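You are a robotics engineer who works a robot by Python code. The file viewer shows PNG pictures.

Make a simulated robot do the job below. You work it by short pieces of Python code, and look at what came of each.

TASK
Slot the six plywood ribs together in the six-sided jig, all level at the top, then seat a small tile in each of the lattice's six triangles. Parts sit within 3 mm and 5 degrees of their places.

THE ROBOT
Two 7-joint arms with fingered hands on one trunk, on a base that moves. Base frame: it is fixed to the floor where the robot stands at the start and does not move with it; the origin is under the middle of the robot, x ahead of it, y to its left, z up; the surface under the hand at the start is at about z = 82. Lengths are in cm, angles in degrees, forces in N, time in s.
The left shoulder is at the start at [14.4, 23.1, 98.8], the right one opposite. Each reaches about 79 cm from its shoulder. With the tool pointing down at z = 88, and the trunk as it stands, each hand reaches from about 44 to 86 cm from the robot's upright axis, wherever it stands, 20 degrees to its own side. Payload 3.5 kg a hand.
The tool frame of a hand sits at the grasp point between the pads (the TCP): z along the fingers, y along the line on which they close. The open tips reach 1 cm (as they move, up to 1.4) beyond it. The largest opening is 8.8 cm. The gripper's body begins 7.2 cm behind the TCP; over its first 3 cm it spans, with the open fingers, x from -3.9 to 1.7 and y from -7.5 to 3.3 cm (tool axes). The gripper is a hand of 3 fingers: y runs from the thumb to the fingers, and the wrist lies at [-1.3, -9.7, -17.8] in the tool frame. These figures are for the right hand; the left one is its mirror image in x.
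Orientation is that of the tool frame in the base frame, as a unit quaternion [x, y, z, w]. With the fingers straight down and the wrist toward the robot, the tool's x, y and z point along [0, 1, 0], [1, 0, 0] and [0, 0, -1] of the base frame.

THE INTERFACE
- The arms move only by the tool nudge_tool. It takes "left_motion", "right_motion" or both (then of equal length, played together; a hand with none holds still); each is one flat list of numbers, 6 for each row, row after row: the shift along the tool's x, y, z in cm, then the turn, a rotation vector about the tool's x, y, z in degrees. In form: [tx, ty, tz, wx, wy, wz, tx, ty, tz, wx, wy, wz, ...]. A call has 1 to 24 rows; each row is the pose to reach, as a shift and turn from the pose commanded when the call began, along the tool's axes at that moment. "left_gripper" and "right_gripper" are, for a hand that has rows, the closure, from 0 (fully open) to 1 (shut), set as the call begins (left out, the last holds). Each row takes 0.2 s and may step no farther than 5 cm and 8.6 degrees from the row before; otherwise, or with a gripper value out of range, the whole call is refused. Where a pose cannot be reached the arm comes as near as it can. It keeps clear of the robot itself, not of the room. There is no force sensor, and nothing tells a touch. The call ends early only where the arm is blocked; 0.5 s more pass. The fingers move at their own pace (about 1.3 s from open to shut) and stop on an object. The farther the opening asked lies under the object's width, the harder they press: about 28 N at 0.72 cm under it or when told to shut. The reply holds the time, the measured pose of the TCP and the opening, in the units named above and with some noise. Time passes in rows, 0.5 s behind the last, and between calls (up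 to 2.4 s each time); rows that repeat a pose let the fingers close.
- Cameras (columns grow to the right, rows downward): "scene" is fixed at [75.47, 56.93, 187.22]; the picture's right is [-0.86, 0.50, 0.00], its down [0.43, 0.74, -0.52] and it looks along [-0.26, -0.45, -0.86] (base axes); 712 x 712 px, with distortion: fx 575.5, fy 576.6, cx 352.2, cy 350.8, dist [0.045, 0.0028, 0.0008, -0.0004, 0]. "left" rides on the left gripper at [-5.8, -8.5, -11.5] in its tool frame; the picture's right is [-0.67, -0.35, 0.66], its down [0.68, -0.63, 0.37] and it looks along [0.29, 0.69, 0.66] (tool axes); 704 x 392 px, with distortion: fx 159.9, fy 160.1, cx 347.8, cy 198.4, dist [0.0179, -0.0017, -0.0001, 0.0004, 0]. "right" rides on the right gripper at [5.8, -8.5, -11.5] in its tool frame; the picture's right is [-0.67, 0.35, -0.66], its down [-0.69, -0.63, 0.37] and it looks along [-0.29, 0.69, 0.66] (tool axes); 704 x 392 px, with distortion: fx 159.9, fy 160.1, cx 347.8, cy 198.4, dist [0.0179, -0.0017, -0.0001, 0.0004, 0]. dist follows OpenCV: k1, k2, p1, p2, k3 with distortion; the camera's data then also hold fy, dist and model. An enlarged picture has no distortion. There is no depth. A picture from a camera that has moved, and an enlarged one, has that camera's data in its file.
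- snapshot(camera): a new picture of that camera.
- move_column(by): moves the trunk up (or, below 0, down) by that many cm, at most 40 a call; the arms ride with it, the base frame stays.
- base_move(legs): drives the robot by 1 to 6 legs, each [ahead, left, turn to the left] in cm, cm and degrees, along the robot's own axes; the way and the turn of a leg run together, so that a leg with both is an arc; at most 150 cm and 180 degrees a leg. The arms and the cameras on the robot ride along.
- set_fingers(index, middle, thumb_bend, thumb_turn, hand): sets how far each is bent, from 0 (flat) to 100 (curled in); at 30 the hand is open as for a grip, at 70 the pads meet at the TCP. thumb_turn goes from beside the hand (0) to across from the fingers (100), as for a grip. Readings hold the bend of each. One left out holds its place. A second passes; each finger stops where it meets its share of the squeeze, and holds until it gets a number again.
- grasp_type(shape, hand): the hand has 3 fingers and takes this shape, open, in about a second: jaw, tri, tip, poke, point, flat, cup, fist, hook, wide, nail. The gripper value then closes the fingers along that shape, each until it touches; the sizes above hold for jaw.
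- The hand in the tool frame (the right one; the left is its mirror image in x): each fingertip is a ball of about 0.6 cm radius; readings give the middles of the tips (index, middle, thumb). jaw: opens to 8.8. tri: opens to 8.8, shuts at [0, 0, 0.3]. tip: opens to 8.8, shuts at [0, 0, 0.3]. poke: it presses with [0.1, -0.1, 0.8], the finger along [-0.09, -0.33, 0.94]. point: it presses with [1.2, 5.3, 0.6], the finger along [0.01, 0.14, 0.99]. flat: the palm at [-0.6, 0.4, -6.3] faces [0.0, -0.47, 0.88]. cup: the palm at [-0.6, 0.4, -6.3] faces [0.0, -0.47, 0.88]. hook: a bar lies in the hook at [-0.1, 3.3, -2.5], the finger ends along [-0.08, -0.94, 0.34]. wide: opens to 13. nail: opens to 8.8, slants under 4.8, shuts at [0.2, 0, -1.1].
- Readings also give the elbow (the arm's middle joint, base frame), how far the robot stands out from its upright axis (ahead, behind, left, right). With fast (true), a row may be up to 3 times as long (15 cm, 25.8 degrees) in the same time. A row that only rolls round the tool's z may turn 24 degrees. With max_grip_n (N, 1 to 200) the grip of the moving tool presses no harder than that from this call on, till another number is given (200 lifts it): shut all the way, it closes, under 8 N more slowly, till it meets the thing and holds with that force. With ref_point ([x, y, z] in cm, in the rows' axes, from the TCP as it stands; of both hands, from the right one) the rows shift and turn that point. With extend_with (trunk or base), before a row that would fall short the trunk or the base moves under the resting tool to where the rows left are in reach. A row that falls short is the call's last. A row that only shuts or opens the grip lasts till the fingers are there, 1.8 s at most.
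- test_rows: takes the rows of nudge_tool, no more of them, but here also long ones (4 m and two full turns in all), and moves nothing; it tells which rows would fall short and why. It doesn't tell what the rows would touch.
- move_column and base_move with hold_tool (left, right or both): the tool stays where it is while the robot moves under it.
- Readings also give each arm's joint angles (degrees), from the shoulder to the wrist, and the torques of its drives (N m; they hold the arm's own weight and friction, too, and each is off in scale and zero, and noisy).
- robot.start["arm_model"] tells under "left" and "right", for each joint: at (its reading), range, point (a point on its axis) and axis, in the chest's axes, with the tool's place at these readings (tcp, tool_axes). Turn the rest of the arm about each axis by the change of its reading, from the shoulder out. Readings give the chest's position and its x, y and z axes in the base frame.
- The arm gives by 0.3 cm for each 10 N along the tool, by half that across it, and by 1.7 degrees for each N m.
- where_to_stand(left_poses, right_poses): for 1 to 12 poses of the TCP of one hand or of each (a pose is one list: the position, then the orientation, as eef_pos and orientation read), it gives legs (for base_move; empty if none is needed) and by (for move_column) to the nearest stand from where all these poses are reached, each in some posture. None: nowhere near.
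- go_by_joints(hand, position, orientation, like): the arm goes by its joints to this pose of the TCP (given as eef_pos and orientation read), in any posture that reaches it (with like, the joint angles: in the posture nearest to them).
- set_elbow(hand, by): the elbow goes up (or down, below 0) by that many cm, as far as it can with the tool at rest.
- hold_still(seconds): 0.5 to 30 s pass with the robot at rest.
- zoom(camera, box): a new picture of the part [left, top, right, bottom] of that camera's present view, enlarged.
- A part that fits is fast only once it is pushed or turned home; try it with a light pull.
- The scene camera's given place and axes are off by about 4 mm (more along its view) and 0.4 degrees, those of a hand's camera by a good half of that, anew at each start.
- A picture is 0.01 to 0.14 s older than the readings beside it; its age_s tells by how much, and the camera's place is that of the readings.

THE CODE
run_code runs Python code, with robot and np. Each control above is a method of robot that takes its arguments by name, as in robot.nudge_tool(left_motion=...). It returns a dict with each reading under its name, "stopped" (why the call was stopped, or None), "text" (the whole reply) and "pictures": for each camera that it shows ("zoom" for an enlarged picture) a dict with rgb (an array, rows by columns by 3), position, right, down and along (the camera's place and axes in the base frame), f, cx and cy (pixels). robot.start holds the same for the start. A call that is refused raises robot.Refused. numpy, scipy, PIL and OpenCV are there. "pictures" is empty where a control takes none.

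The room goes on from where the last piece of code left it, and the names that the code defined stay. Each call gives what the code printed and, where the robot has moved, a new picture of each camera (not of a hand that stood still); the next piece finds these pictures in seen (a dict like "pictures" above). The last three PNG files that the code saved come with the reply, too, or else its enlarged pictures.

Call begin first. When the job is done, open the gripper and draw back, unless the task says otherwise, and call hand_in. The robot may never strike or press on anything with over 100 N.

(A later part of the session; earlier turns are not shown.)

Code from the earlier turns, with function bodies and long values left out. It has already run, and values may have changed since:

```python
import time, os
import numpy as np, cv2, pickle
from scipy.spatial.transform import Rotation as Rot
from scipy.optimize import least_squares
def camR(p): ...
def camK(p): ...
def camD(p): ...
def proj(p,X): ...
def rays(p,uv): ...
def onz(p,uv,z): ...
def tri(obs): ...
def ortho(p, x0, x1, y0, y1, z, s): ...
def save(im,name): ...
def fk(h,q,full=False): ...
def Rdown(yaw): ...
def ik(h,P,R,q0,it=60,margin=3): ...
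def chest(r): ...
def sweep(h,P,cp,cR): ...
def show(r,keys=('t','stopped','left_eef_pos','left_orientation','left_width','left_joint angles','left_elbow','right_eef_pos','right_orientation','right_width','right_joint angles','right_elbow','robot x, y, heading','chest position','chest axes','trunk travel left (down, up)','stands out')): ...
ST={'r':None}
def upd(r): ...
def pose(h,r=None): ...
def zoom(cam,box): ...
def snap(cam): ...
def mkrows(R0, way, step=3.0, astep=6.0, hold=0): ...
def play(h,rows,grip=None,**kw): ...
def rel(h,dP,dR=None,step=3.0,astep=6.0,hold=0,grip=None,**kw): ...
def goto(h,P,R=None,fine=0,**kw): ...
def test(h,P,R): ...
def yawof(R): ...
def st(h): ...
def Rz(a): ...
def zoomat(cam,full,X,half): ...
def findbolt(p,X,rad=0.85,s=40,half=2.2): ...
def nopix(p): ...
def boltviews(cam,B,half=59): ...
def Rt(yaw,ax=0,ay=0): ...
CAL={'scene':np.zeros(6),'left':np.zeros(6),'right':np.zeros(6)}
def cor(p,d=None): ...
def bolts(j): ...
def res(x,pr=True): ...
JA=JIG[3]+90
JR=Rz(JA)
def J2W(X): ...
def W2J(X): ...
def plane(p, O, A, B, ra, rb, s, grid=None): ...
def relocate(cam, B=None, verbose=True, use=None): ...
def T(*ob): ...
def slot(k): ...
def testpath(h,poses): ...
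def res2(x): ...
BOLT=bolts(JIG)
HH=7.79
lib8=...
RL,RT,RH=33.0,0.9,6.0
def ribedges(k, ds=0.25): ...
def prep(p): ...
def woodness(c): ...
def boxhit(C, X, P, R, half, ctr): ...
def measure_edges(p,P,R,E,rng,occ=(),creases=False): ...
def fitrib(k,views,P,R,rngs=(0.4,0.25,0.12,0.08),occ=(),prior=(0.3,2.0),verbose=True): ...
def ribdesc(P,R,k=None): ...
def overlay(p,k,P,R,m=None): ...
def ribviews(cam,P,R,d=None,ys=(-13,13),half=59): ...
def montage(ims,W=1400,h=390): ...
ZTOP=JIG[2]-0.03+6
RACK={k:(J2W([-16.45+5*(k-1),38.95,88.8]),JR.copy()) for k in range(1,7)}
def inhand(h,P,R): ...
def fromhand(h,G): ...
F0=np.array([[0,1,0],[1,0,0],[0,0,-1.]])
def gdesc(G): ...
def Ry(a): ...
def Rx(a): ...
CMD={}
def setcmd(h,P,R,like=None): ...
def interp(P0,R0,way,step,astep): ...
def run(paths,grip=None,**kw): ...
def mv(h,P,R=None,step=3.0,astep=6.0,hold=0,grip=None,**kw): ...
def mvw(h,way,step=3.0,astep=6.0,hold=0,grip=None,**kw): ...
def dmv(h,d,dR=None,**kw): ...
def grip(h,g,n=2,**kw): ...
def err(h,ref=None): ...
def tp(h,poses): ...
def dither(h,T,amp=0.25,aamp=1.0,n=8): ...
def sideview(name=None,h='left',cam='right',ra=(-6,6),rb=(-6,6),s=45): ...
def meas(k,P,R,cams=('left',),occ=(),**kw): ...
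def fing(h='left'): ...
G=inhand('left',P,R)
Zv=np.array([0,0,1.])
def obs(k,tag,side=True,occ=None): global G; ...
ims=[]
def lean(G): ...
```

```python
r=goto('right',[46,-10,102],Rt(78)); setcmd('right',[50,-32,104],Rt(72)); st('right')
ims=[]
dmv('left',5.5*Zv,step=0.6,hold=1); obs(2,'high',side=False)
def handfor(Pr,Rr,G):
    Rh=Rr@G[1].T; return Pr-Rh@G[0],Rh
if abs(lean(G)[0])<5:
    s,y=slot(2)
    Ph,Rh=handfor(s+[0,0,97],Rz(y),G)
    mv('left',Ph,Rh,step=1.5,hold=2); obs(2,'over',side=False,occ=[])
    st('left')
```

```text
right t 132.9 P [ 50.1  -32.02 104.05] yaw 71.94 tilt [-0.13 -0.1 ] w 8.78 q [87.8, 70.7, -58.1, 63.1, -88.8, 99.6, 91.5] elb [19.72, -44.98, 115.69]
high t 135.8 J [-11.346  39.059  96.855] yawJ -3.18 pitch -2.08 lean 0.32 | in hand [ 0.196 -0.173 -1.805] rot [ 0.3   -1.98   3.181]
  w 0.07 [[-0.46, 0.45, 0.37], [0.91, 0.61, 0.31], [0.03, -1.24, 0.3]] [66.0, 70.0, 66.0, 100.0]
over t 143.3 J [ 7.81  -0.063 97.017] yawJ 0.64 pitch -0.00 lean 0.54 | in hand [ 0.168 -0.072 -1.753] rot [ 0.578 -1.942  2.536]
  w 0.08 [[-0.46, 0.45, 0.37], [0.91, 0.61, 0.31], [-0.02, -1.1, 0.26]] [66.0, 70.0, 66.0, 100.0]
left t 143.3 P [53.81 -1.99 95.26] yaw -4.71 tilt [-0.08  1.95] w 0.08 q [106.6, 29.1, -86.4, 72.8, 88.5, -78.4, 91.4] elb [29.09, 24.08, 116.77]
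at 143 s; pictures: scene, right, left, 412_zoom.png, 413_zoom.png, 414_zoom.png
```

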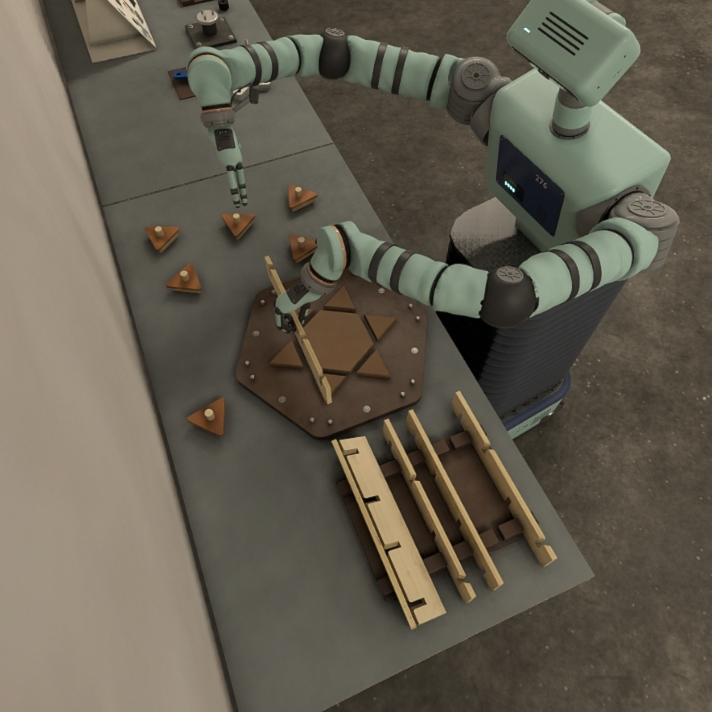

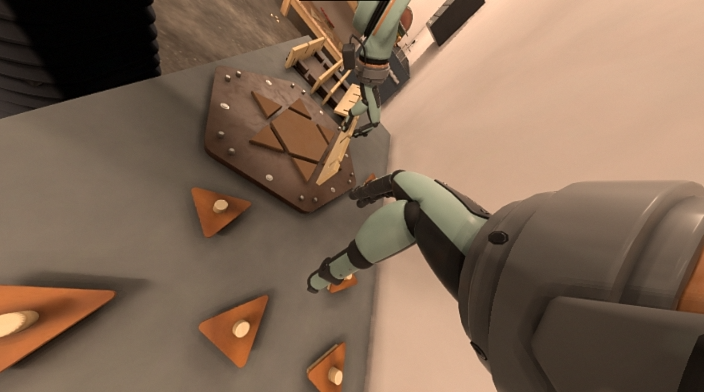

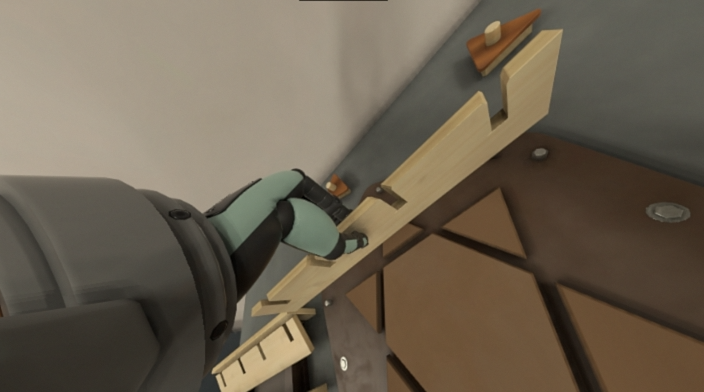

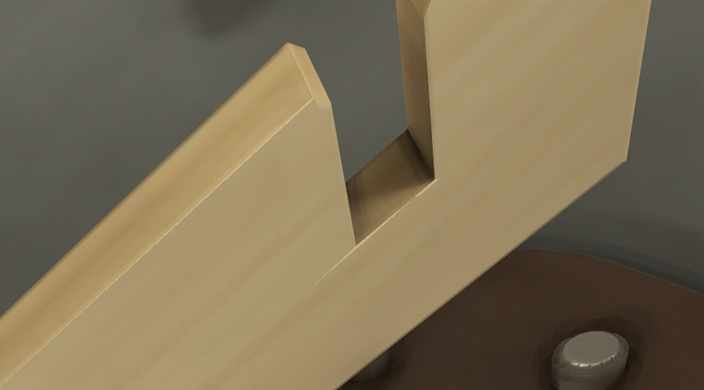

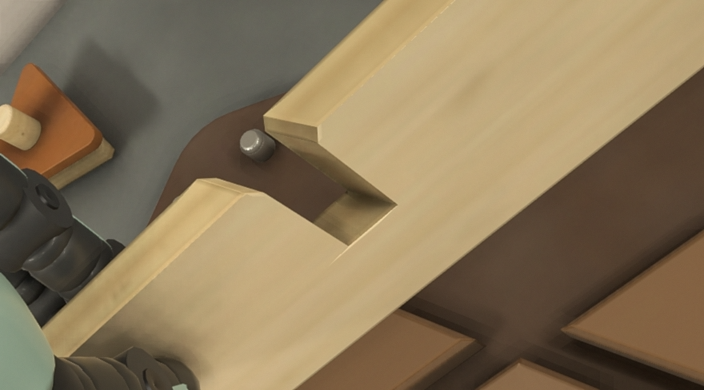

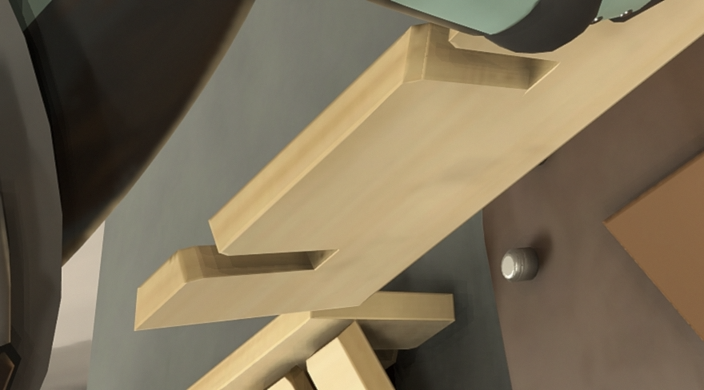

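```python
lib10=r'''
PLACED={}
RCACHE={}
def reloc(cam,verbose=False):
    d,f=relocate(cam,verbose=verbose); return d
def look(k,P,R,cams=('left','scene','right'),tag='',rngs=(0.7,0.4,0.25,0.12,0.08),prior=(0.5,5),occ=None,verbose=True,pic=None):
    VW=[]
    if 'left' in cams: VW+=ribviews('left',P,R,reloc('left'),ys=(-13,-5,11),half=70)
    if 'scene' in cams: VW+=ribviews('scene',P,R,ys=(-9,9))
    if 'right' in cams: VW+=ribviews('right',P,R,reloc('right'),ys=(-10,8))
    occ=[PLACED[j] for j in PLACED if j!=k] if occ is None else occ
    P,R,M=fitrib(k,VW,P,R,occ=occ,rngs=rngs,prior=prior,verbose=False)
    n=[0 if m is None else len(m[0]) for m in M]
    if verbose: print(tag,'t',ST['r']['t'],offs(k,P,R),'n',n)
    if pic: save(montage([overlay(p,k,P,R) for p in VW],h=300),pic)
    return P,R
def offs(k,P,R):
    c,y=slot(k); c=c+[0,0,ZTOP]; Rs=Rz(y); e=np.degrees(Rot.from_matrix(Rs.T@R).as_rotvec())
    o=[Rs.T@(P+R@v-c)-v for v in np.array([[0,0,0],[0,-13.5,-RH],[0,13.5,-RH]])]
    return 'top %s pitch %.2f lean %.2f yaw %.2f bot- %s bot+ %s'%(o[0].round(2),e[0],e[1],e[2],o[1].round(2),o[2].round(2))
def held(k,tag='',**kw):
    global G,RP
    P,R=CMD['left'][0]+CMD['left'][1]@G[0],CMD['left'][1]@G[1]
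    P,R=look(k,P,R,tag=tag,**kw); RP=(P,R)
    G=(CMD['left'][1].T@(P-CMD['left'][0]),CMD['left'][1].T@R)
    return P,R
def align(k,dz,step=0.5,hold=1,off=(0,0)):
    c,y=slot(k); Ph,Rh=handfor(c+Rz(y)@[off[0],off[1],ZTOP+dz],Rz(y),G)
    return mv('left',Ph,Rh,step=step,astep=2,hold=hold)
'''
open('lib10.py','w').write(lib10); exec(lib10)
relocate('left'); relocate('right')
held(2,'over',pic='a.png')
align(2,3.0,step=1.0); held(2,'3.0'); print(gdesc(G))
align(2,1.6); held(2,'1.6'); print(gdesc(G))
align(2,1.4); held(2,'1.4'); print(gdesc(G))
upd(robot.hold_still(seconds=2)); held(2,'wait'); print(gdesc(G))
```

```text
left bolts [0, 3] delta [ 0.009  0.059 -0.158 -0.071  0.062  0.046] rms 0.002
right bolts [0, 1, 2, 3, 4, 5] delta [-0.062  0.047 -0.05   0.066 -0.035  0.048] rms 0.004
over t 143.3 top [-0.14 -0.13  7.25] pitch 0.15 lean 0.31 yaw 0.75 bot- [ 0.01 -0.11  7.21] bot+ [-0.34 -0.11  7.28] n [45, 54, 103, 127, 147, 174, 96]
3.0 t 144.6 top [-0.02 -0.02  2.93] pitch -0.13 lean 0.19 yaw 0.32 bot- [ 0.03 -0.03  2.96] bot+ [-0.12 -0.03  2.9 ] n [23, 51, 102, 130, 149, 165, 91]
in hand [ 0.059 -0.341 -1.77 ] rot [ 0.815 -1.937  2.119]
1.6 t 145.4 top [0.02 0.04 1.7 ] pitch -0.11 lean -0.27 yaw -0.17 bot- [0.   0.02 1.73] bot+ [0.08 0.02 1.68] n [26, 56, 112, 127, 147, 141, 87]
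in hand [ 0.098 -0.323 -1.871] rot [ 0.544 -2.057  2.286]
1.4 t 145.9 top [0.   0.11 1.6 ] pitch 0.34 lean -0.65 yaw -0.25 bot- [0.01 0.15 1.52] bot+ [0.13 0.15 1.69] n [38, 53, 71, 115, 117, 36, 18]
in hand [ 0.215 -0.313 -2.072] rot [-0.113 -1.73   2.527]
wait t 147.9 top [0.03 0.14 1.6 ] pitch 0.36 lean -0.56 yaw -0.24 bot- [0.03 0.17 1.52] bot+ [0.14 0.17 1.69] n [38, 50, 75, 96, 125, 27, 14]
in hand [ 0.239 -0.284 -2.069] rot [-0.023 -1.713  2.515]
at 148 s; pictures: scene, left, a.png
```

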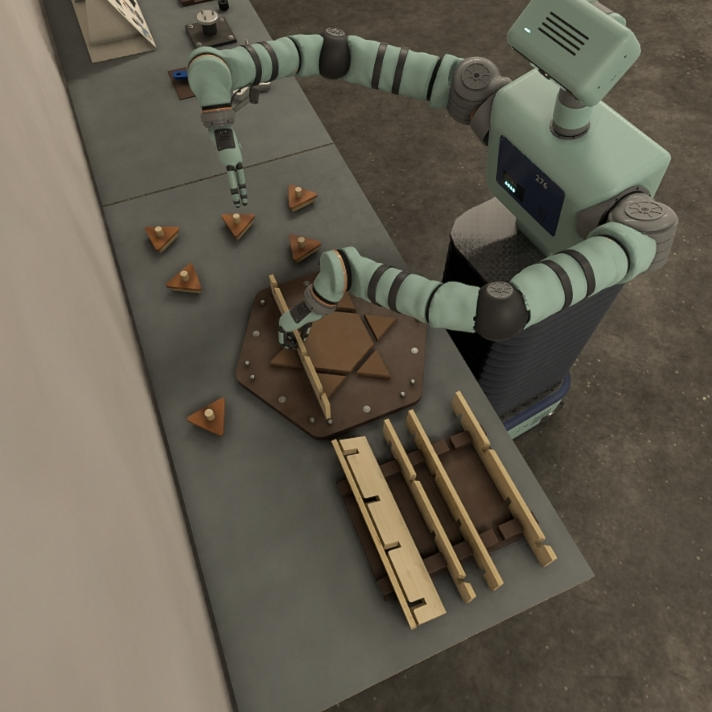

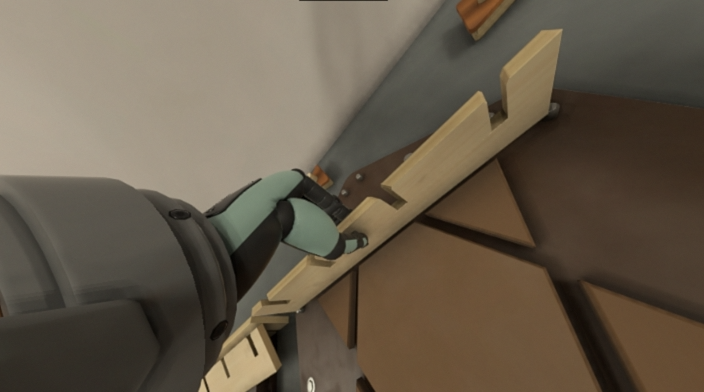

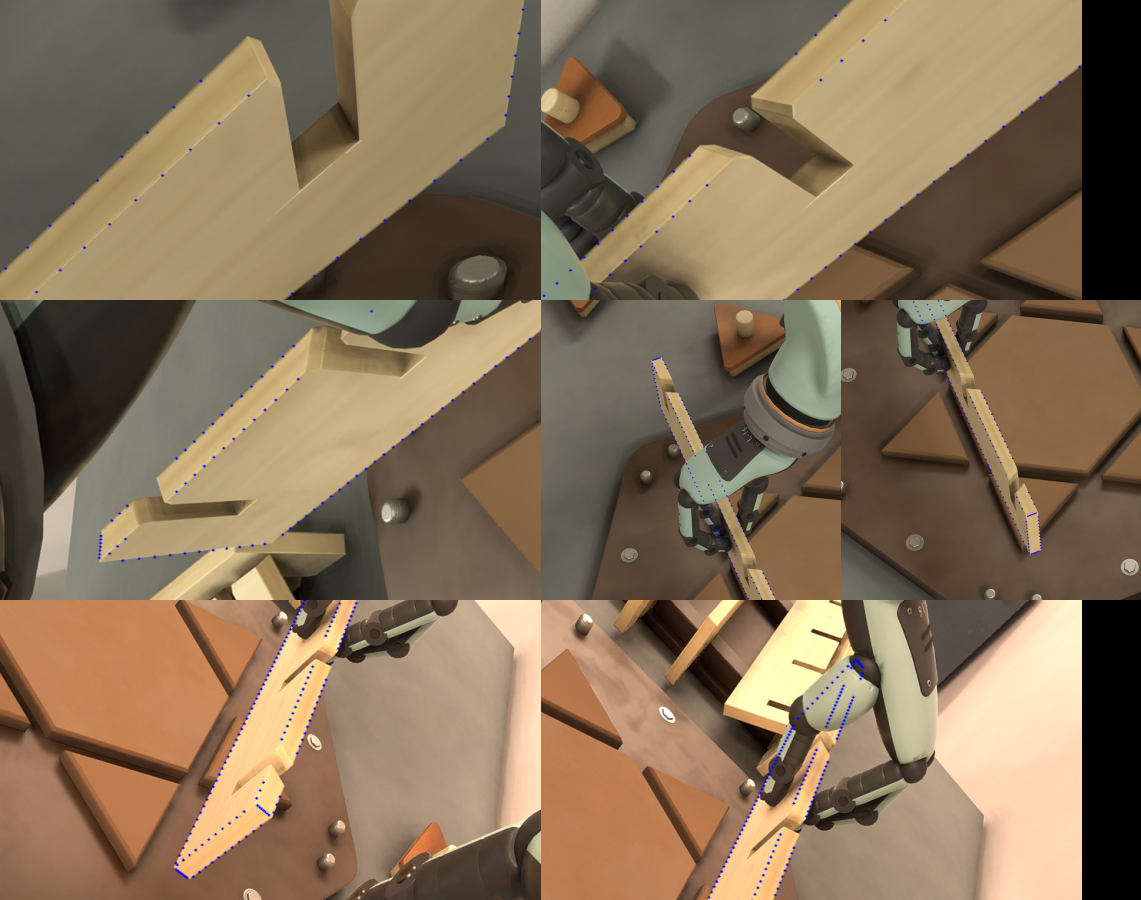

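```python
relocate('left'); relocate('right')
look(2,*RP,cams=('scene','right'),tag='sr'); look(2,*RP,cams=('left',),tag='l'); look(2,*RP,cams=('scene',),tag='s')
held(2,'chk',pic='a.png')
```

```text
left bolts [] delta [0. 0. 0. 0. 0. 0.] rms 0.000
right bolts [0, 1, 2, 3, 4, 5] delta [-0.051 -0.005 -0.052  0.062 -0.031  0.032] rms 0.003
sr t 147.9 top [0.   0.02 1.33] pitch 0.29 lean -0.24 yaw -0.23 bot- [-0.03  0.05  1.26] bot+ [0.09 0.05 1.4 ] n [116, 134, 163, 87]
l t 147.9 top [0.14 0.06 1.48] pitch 0.25 lean -0.20 yaw -0.32 bot- [0.08 0.08 1.42] bot+ [0.23 0.08 1.54] n [37, 56, 107]
s t 147.9 top [0.02 0.09 1.48] pitch 0.42 lean -0.24 yaw -0.25 bot- [-0.01  0.14  1.38] bot+ [0.11 0.14 1.57] n [116, 133]
chk t 147.9 top [0.03 0.13 1.61] pitch 0.35 lean -0.57 yaw -0.25 bot- [0.03 0.17 1.53] bot+ [0.14 0.17 1.69] n [38, 52, 73, 94, 118, 26, 13]
at 148 s; pictures: a.png
```

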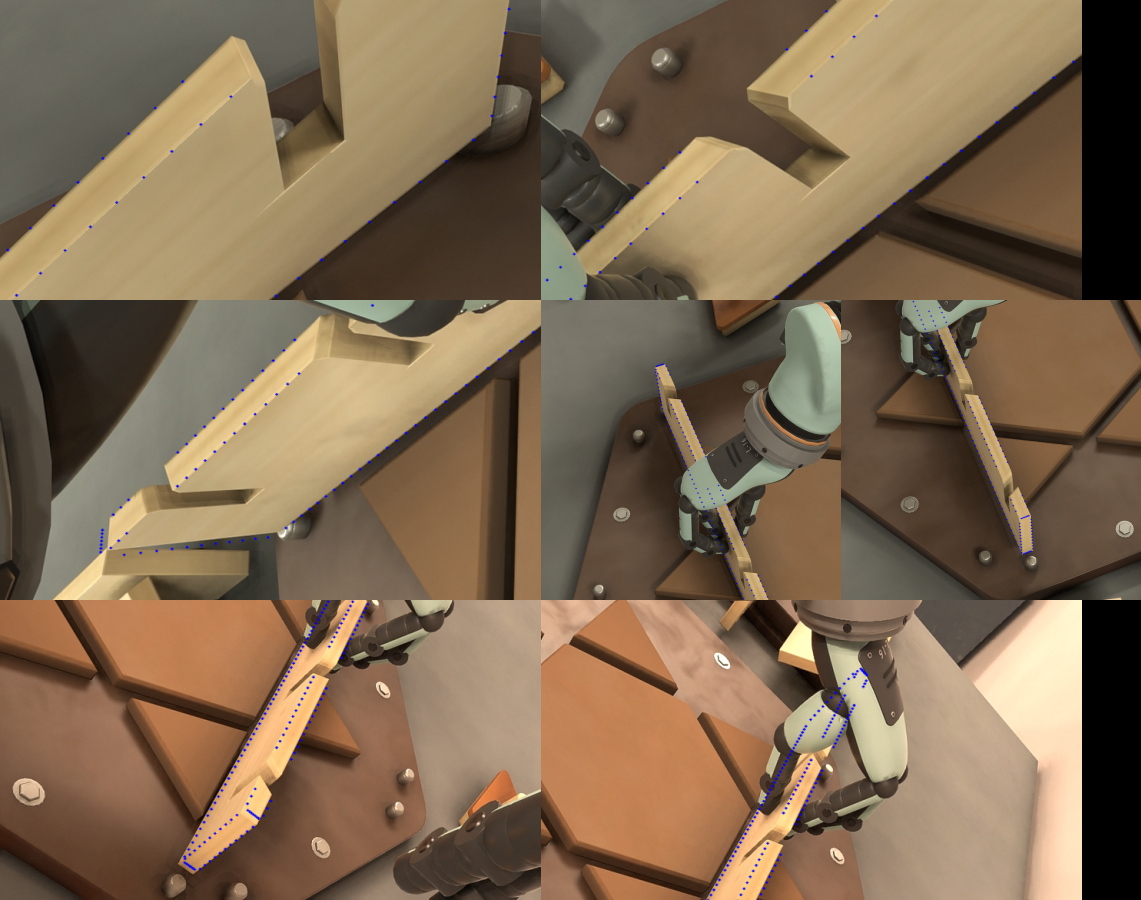

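```python
lib11=r'''
def boltobs(cam,full):
    ob=[]
    for i,X in enumerate(BOLT):
        p=zoomat(cam,full,X,59)
        if p is None: continue
        try: uv,d=findbolt(cor(p),X,rad=0.708,half=1.6)
        except Exception as e: continue
        if d['score']>0.75 and d['res']<0.015 and abs(d['rad']-0.708)<0.03 and np.linalg.norm(d['Y']-X)<0.6: ob.append((i,p,uv))
    return ob
def gather(P,R,cams):
    out={}
    for cam in cams:
        full=cor(snap(cam)); ys,half={'left':((-13,-5,11),70),'scene':((-9,9),59),'right':((-11,0,11),59)}[cam]
        vw=[zoomat(cam,full,P+R@[0,y,-2.5],half) for y in ys]; vw=[prep(p) for p in vw if p is not None]
        out[cam]=(vw,boltobs(cam,full) if cam!='scene' else [])
    return out
def jointfit(k,D,P,R,rngs=(0.7,0.4,0.25,0.12,0.08),occ=(),prior=(0.5,5)):
    E=ribedges(k); P0,R0=P.copy(),R.copy(); cams=list(D); x=np.zeros(7+6*len(cams))
    def ps(x): return P0+R0@x[:3],R0@Rot.from_rotvec(np.radians(x[3:6])).as_matrix()
    def bres(cam,d):
        out=[]
        for i,p,uv in D[cam][1]:
            q=cor(p,CAL[cam]+d); v=BOLT[i]-q['position']; dist=np.linalg.norm(v)
            out+=list((v/dist-rays(q,uv)[0])*dist/0.006)
        return np.r_[out,d/(np.array([.1]*3+[.12]*3) if cam!='scene' else 0.001)*2]
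    for ci,cam in enumerate(cams):
        if D[cam][1]: x[7+6*ci:13+6*ci]=least_squares(lambda d:bres(cam,d),np.zeros(6)).x
    for rng in rngs:
        P,R=ps(x); MM=[]; cnt={}
        for ci,cam in enumerate(cams):
            d=CAL[cam]+x[7+6*ci:13+6*ci]; cnt[cam]=0
            for p in D[cam][0]:
                q=cor(p,d); m=measure_edges(q,P,R,E,rng,occ)
                if m is None or not len(m[0]): continue
                Mq=camR(q); MM.append((ci,nopix(p),m[0],m[2]@Mq.T,np.sqrt(0.012**2+(0.5*m[3])**2))); cnt[cam]+=len(m[0])
        def eres(x):
            P,R=ps(x); out=[]
            for ci,p,idx,Nc,sg in MM:
                q=cor(p,CAL[cams[ci]]+x[7+6*ci:13+6*ci]); N=Nc@np.array([q['right'],q['down'],q['along']])
                out.append((((E[0][idx]@R.T+P-q['position'])*N).sum(1)+x[6])/sg)
            return np.concatenate(out)
        c=max(1.0,rng*10)
        def rs(x):
            e=eres(x); e=np.sign(e)*c*np.sqrt(np.log1p((e/c)**2))
            return np.concatenate([e,x[:3]/prior[0]*2,x[3:6]/prior[1]*2,[x[6]/0.003]]+[bres(cam,x[7+6*ci:13+6*ci]) for ci,cam in enumerate(cams)])
        x=least_squares(rs,x,max_nfev=12).x
    P,R=ps(x); e=eres(x)
    VW=[cor(p,CAL[cam]+x[7+6*ci:13+6*ci]) for ci,cam in enumerate(cams) for p in D[cam][0]]
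    info=' '.join('%s:%d/%db'%(cam[0],cnt[cam],len(D[cam][1])) for cam in cams)+' inl %.2f'%np.mean(np.abs(e)<2.5)
    return P,R,VW,info
def look(k,P,R,cams=('left','scene','right'),tag='',rngs=(0.7,0.4,0.25,0.12,0.08),prior=(0.5,5),occ=None,verbose=True,pic=None,desc=None):
    occ=[PLACED[j] for j in PLACED if j!=k] if occ is None else occ
    P,R,VW,info=jointfit(k,gather(P,R,cams),P,R,rngs,occ,prior)
    if verbose: print(tag,'t',ST['r']['t'],ribdesc(P,R) if desc else offs(k,P,R),info)
    if pic: save(montage([overlay(p,k,P,R) for p in VW],h=260),pic)
    return P,R
'''
open('lib11.py','w').write(lib11); exec(lib11)
t=time.time(); held(2,'chk'); print(time.time()-t)
align(2,0.9,step=0.25); held(2,'0.9')
P,R=RP
if np.abs((Rz(JA).T@(P-slot(2)[0]))[:2]).max()<0.12:
    align(2,0.45,step=0.2); held(2,'0.45',pic='a.png'); fing()
```

```text
chk t 147.9 top [0.   0.02 1.34] pitch 0.30 lean -0.26 yaw -0.23 bot- [-0.02  0.05  1.27] bot+ [0.09 0.05 1.41] l:211/0b s:248/0b r:355/6b inl 1.00
33.464394092559814
0.9 t 148.6 top [ 0.03 -0.06  0.95] pitch 0.04 lean 0.50 yaw -0.25 bot- [-0.08 -0.05  0.94] bot+ [ 0.04 -0.06  0.96] l:210/0b s:275/0b r:341/6b inl 1.00
0.45 t 149.5 top [-0.01 -0.01  0.54] pitch 0.12 lean -0.09 yaw 0.11 bot- [ 0.02 -0.    0.51] bot+ [-0.03 -0.    0.57] l:175/0b s:277/0b r:311/6b inl 1.00
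  w 0.05 [[-0.46, 0.45, 0.37], [0.91, 0.61, 0.31], [-0.02, -1.1, 0.26]] [66.0, 70.0, 66.0, 100.0]
at 150 s; pictures: scene, left, a.png
```

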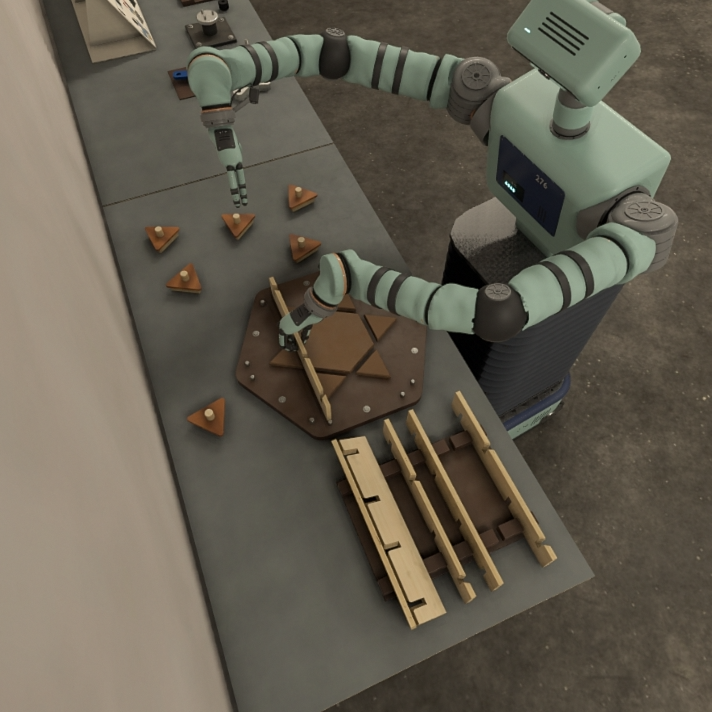

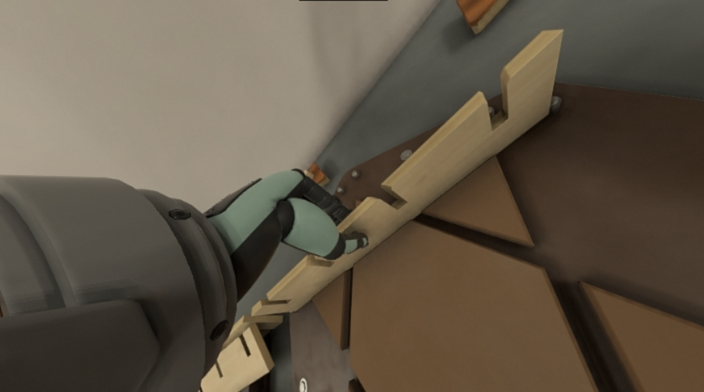

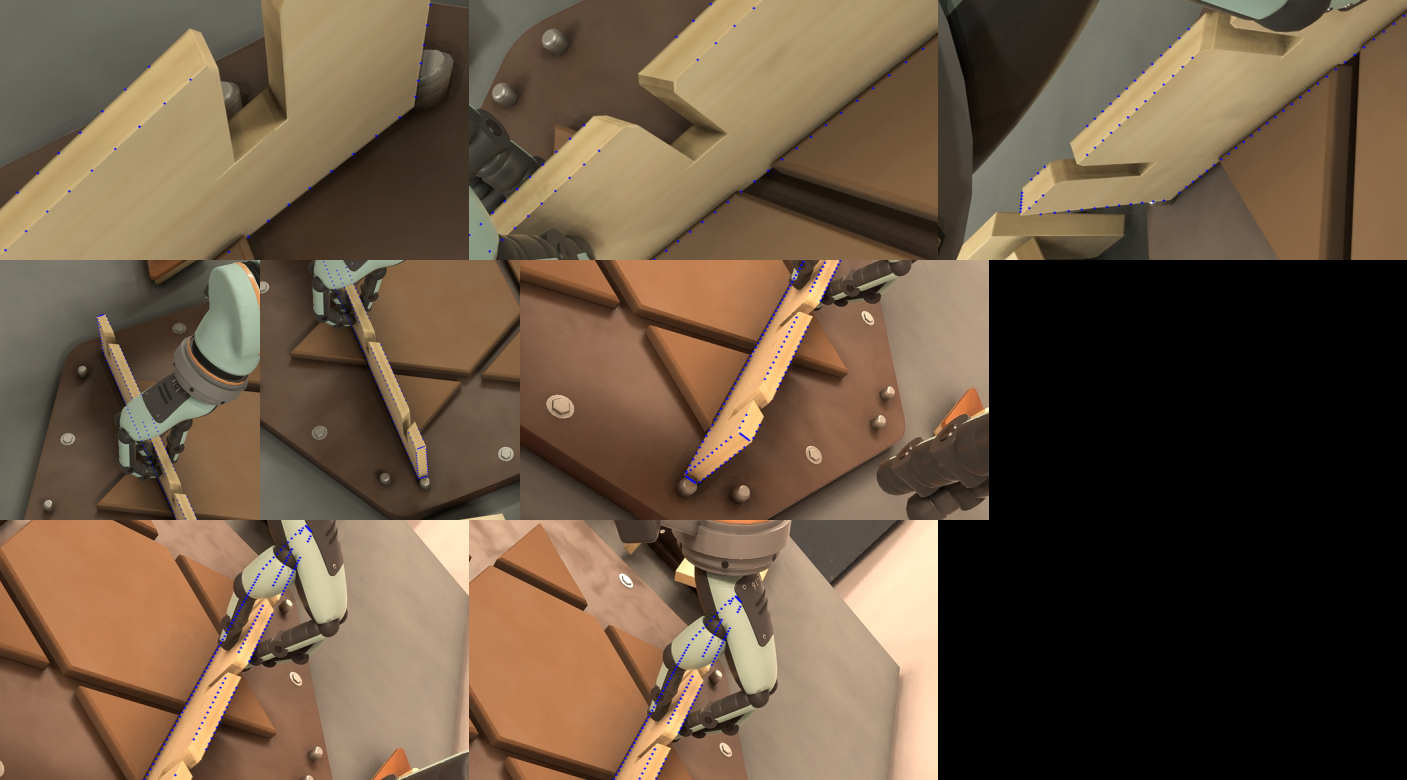

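```python
align(2,-0.05,step=0.2); held(2,'0',cams=('scene','right'))
grip('left',0.72,n=4); fing()
P,R=look(2,*RP,cams=('scene','right'),tag='open')
dmv('left',4*Zv,step=0.7); dmv('left',5*Zv,step=2)
P,R=look(2,P,R,tag='free'); PLACED[2]=(P,R)
```

```text
0 t 150.6 top [-0.04  0.1   0.1 ] pitch -0.20 lean -0.34 yaw 0.07 bot- [0.01 0.08 0.14] bot+ [-0.02  0.08  0.05] s:138/0b r:63/6b inl 1.00
  w 2.66 [[-0.55, 1.86, 0.29], [0.93, 1.81, 0.32], [-0.07, -1.93, 0.25]] [59.0, 59.0, 57.0, 100.0]
open t 152.6 top [-0.01  0.11  0.16] pitch 0.02 lean -0.52 yaw 0.07 bot- [0.06 0.11 0.16] bot+ [0.03 0.11 0.17] s:144/0b r:95/5b inl 1.00
free t 155.3 top [-0.05 -0.01  0.14] pitch 0.34 lean -1.04 yaw 0.12 bot- [0.09 0.03 0.07] bot+ [0.03 0.03 0.22] l:218/3b s:94/0b r:193/6b inl 0.98
at 155 s; pictures: scene, left, 705_zoom.png, 706_zoom.png, 707_zoom.png
```

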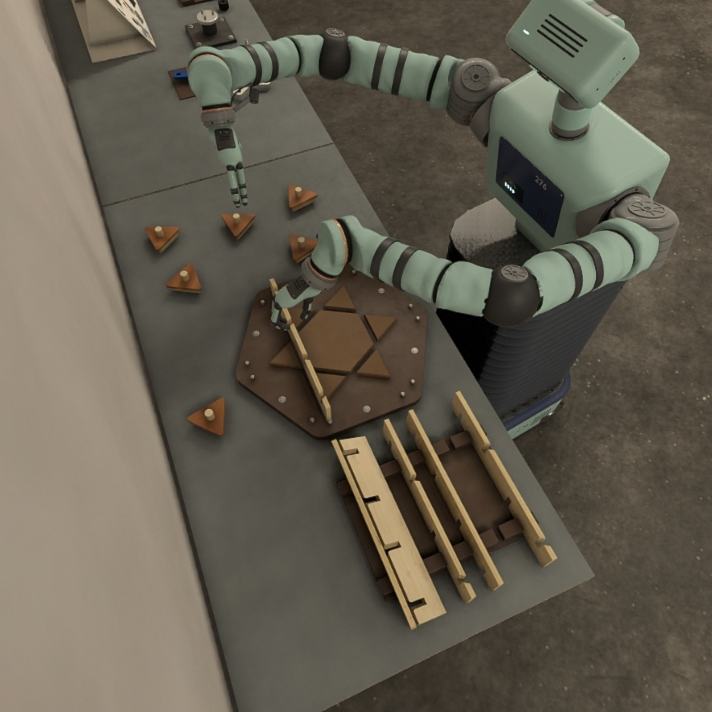

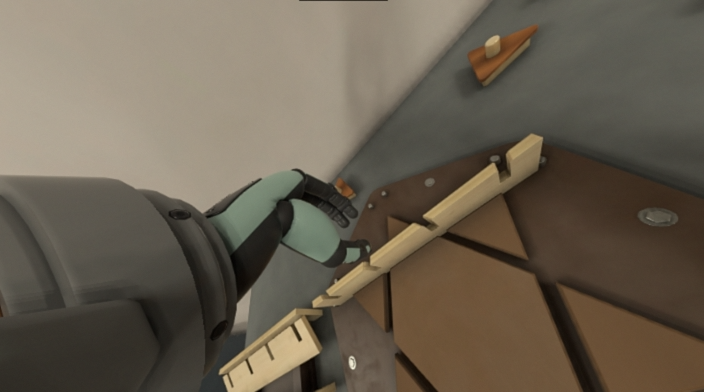

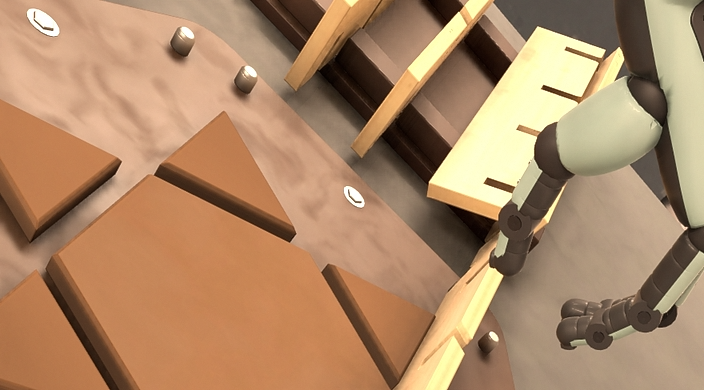

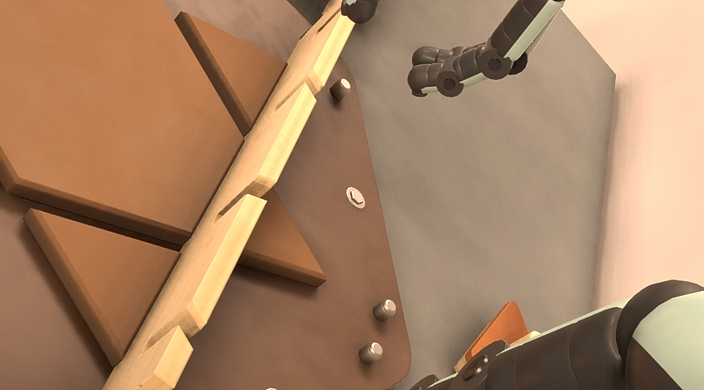

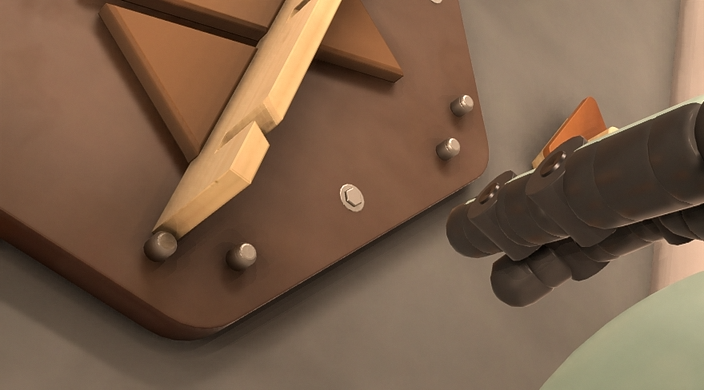

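```python
lib12=r'''
def padhit(C,X,zp=84.66,m=0.12):
    t=(zp-C[2])/(X[:,2]-C[2]); Q=W2J(C+(X-C)*t[:,None])
    n=np.array([[np.cos(a),np.sin(a)] for a in np.radians([0,120,240])]); s=Q[:,:2]@n.T
    g=HH-0.5+m
    instar=(s<g).all(1)|(-s<g).all(1)
    groove=(np.abs(np.abs(s)-HH)<0.5-m).any(1)
    return (X[:,2]<zp+0.1)&instar&~groove
'''
open('lib12.py','w').write(lib12); exec(lib12)
lib8b=lib8.replace("    uv=proj(p,X); H,W=p['rgb'].shape[:2]\n","    ok&=~padhit(p['position'],X)\n    uv=proj(p,X); H,W=p['rgb'].shape[:2]\n"); assert lib8b!=lib8
open('lib8.py','w').write(lib8b); exec(lib8b)
P,R=look(2,*PLACED[2],tag='free'); PLACED[2]=(P,R)
mvw('left',[(J2W([6,0,101]),Rt(JA)),(J2W([-2,26,101]),Rt(JA))],hold=2); st('left')
fL=cor(snap('left')); fS=cor(snap('scene'))
X=J2W([-11.5,30,85]); pl=cor(zoomat('left',fL,X,70)); ps_=cor(zoomat('scene',fS,X,59))
X=J2W([3,30,85]); pl2=cor(zoomat('left',fL,X,59))
```

```text
free t 155.3 top [-0.02 -0.   -0.  ] pitch 0.02 lean -0.02 yaw 0.02 bot- [-0.01 -0.   -0.01] bot+ [-0.02 -0.    0.  ] l:175/3b s:234/0b r:274/6b inl 1.00
left t 158.2 P [ 47.64  25.39 100.98] yaw -8.03 tilt [0.17 0.15] w 2.66 q [96.0, 80.1, -77.2, 106.7, 95.9, -70.4, 66.6] elb [16.2, 47.23, 120.26]
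at 158 s; pictures: scene, left, 734_zoom.png, 735_zoom.png, 736_zoom.png
```

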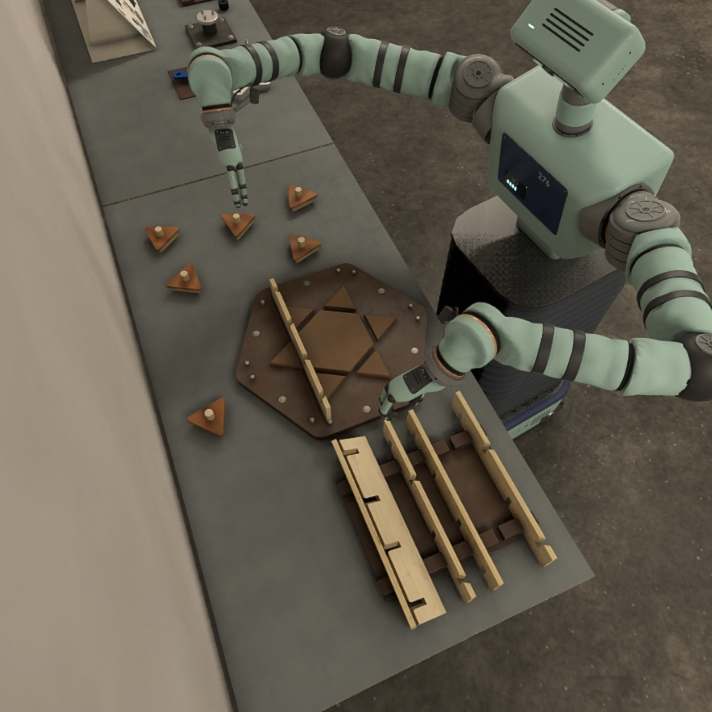

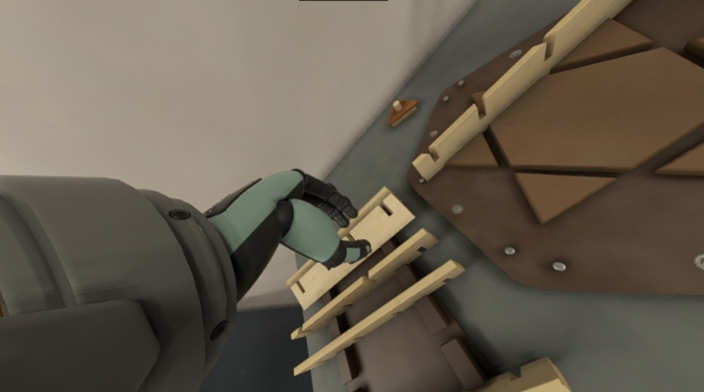

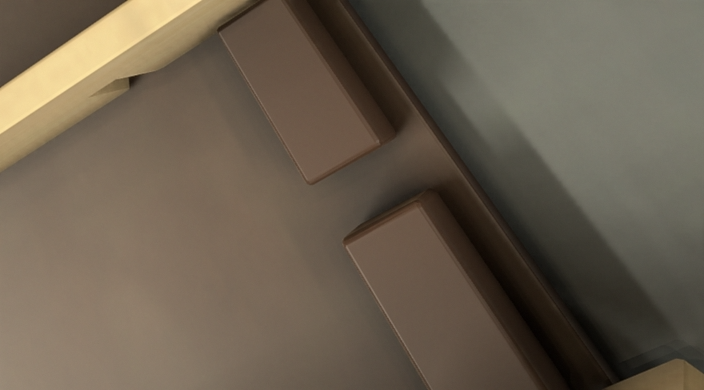

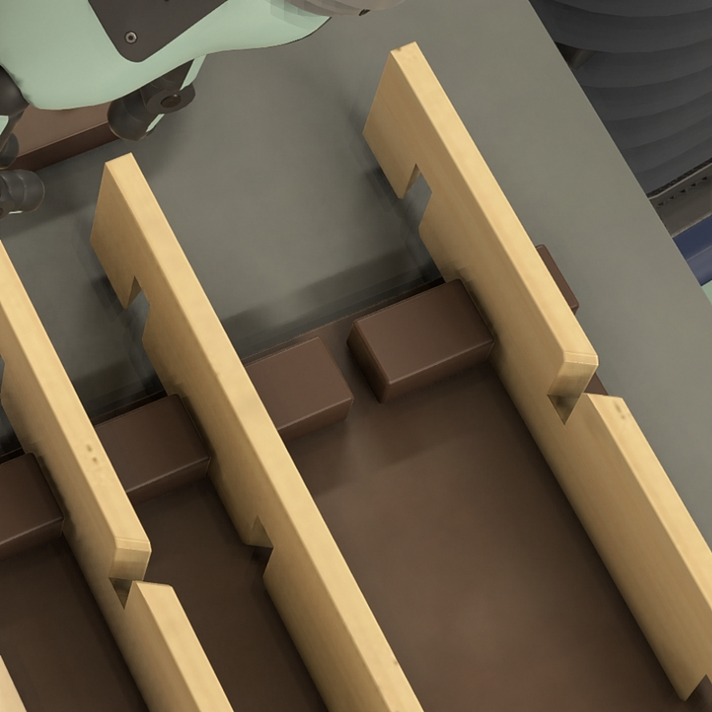

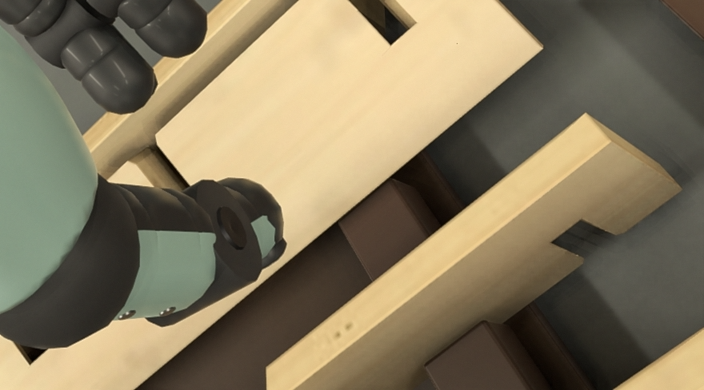

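```python
dL_=reloc('left',True); pl_=cor(dict(nopix(pl),cor=False,**{k:fL[k] for k in ()}),np.zeros(6)) 
plc=cor(dict(pl,cor=False),dL_-CAL['left'])
for a,b in [((310,183),(353,398)),((380,143),(318,338)),((344,241),(388,382)),((421,200),(354,321))]: T((plc,a),(ps_,b))
for k in (5,6,4):
    RACK[k]=look(k,*RACK[k],desc=True,occ=[RACK[j] for j in (3,4,5,6) if j!=k]+[PLACED[2]],tag=str(k),pic='a%d.png'%k if k!=4 else None)
```

```text
left bolts [3, 4, 5] delta [-0.129  0.049 -0.072  0.104  0.038 -0.076] rms 0.005
[-10.912  31.135  84.511] [0.003, 0.003]
[-10.874  28.915  84.447] [0.027, 0.027]
[-12.135  31.114  84.605] [0.003, 0.003]
[-12.137  28.848  84.503] [0.012, 0.012]
5 t 158.2 J [ 8.2   39.071 87.597] yawJ 0.00 pitch 0.00 lean 59.86 l:314/3b s:153/0b r:476/6b inl 1.00
6 t 158.2 J [ 9.089 39.03  88.893] yawJ -0.00 pitch 0.02 lean 6.48 l:55/3b s:148/0b r:490/6b inl 1.00
4 t 158.2 J [-1.487 39.    88.899] yawJ -0.01 pitch -0.03 lean 0.04 l:244/3b s:228/0b r:350/6b inl 1.00
at 158 s; pictures: a5.png, a6.png
```

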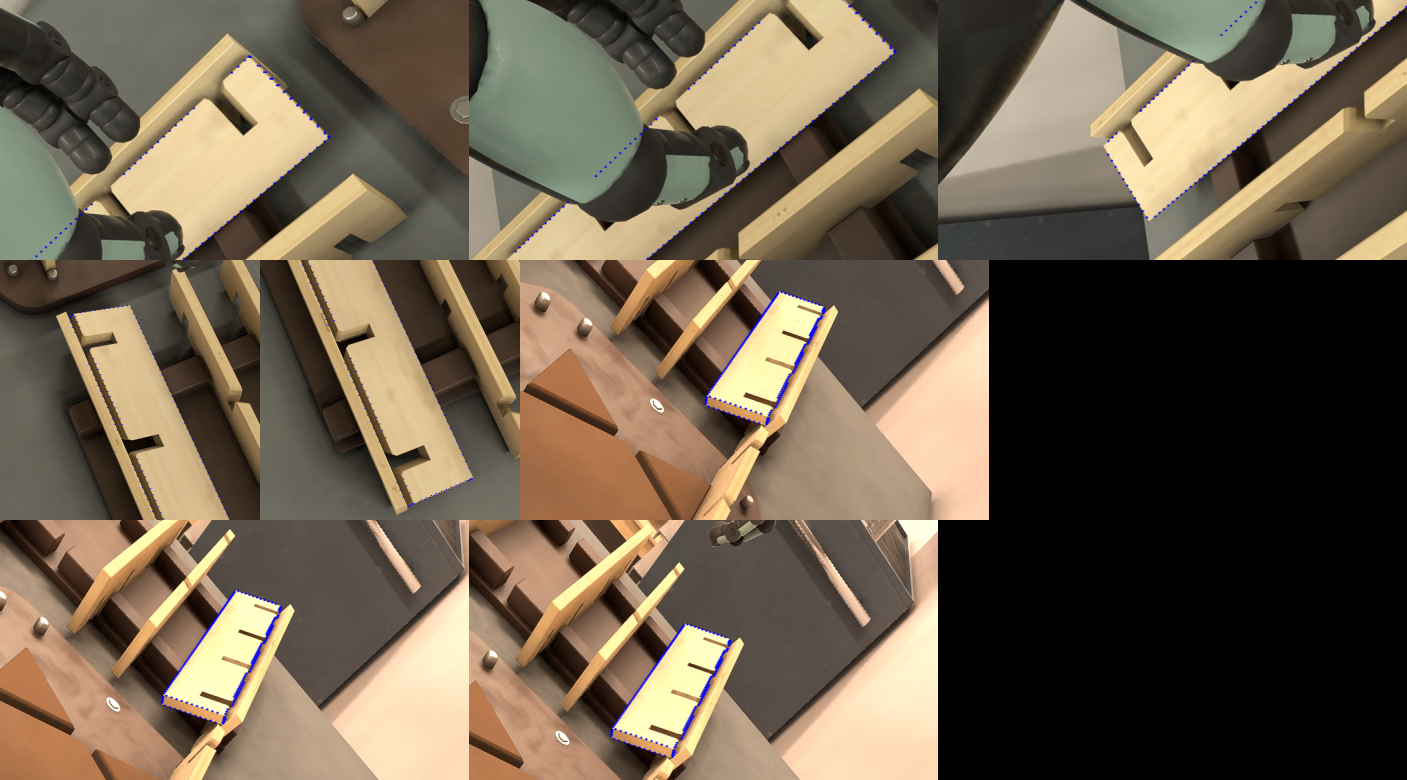

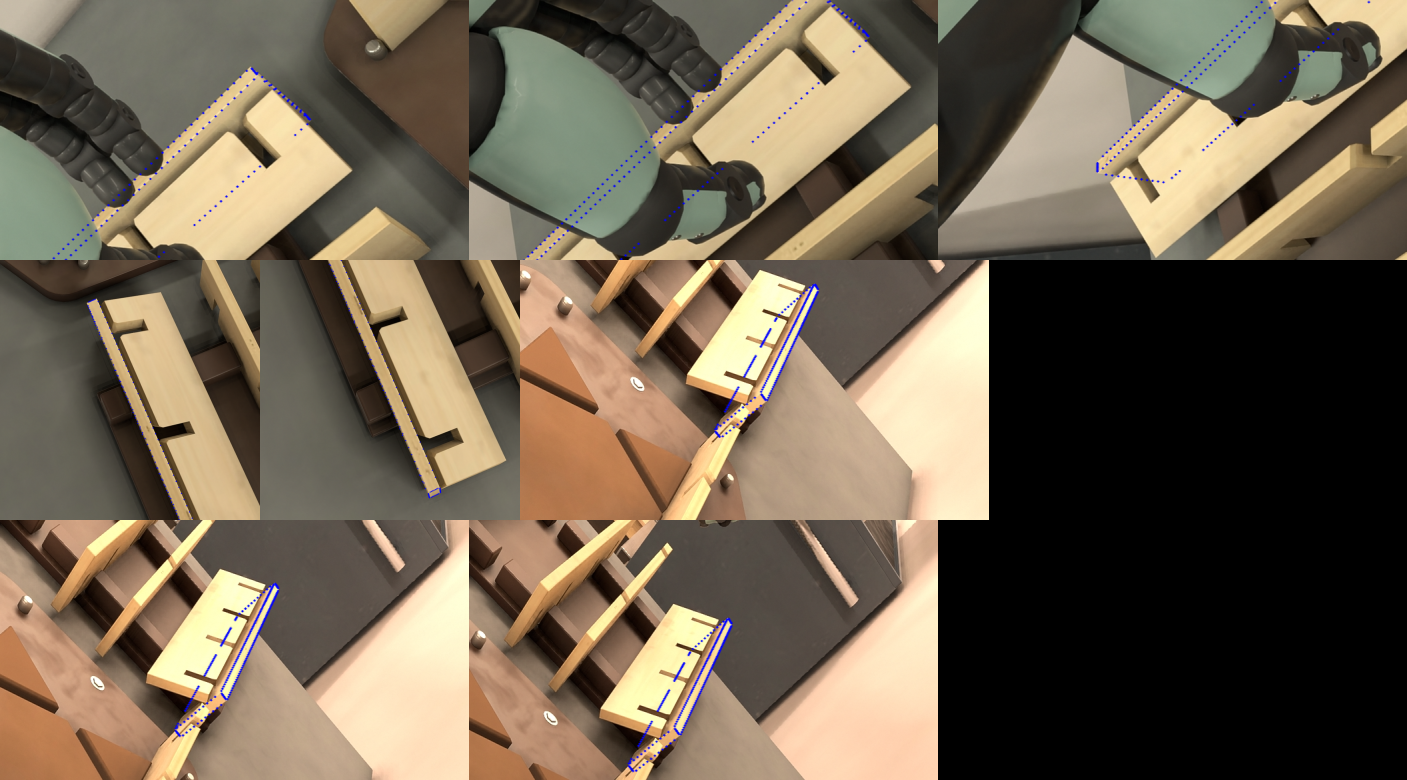

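```python
for k in (1,3): RACK[k]=(J2W([-1.487+5*(k-4),39.0,88.9]),JR.copy())
A0=J2W([4.2,19.7,99]); A1=J2W([4.2,19.7,86.2]); A2=J2W([4.2,26,86.2])
print(tp('left',[(A0,Rt(JA)),(A1,Rt(JA)),(A2,Rt(JA))]))
mv('left',A0,Rt(JA),grip=0.85,hold=2); fing()
mv('left',J2W([4.2,19.7,91]),Rt(JA),step=1.5); mv('left',A1,Rt(JA),step=0.7,hold=1); st('left'); print(err('left'))
p=zoom('left',[300,170,420,280]); fR=cor(snap('right')); p=zoomat('right',fR,A1,59); p=zoomat('scene',cor(snap('scene')),A1,59)
```

```text
every row is in reach
  w 1.11 [[-0.45, 1.3, 0.39], [0.93, 1.27, 0.43], [0.08, -1.29, 0.33]] [64.0, 63.0, 65.0, 100.0]
left t 163.2 P [52.71 18.22 86.22] yaw -7.95 tilt [0.17 0.15] w 1.11 q [84.9, 58.0, -82.1, 91.6, 73.2, -60.0, 75.0] elb [23.33, 41.11, 111.95]
[ 0.002 -0.168 -0.02   0.173  0.151  0.079]
at 163 s; pictures: scene, left, 810_zoom.png, 812_zoom.png, 814_zoom.png
```

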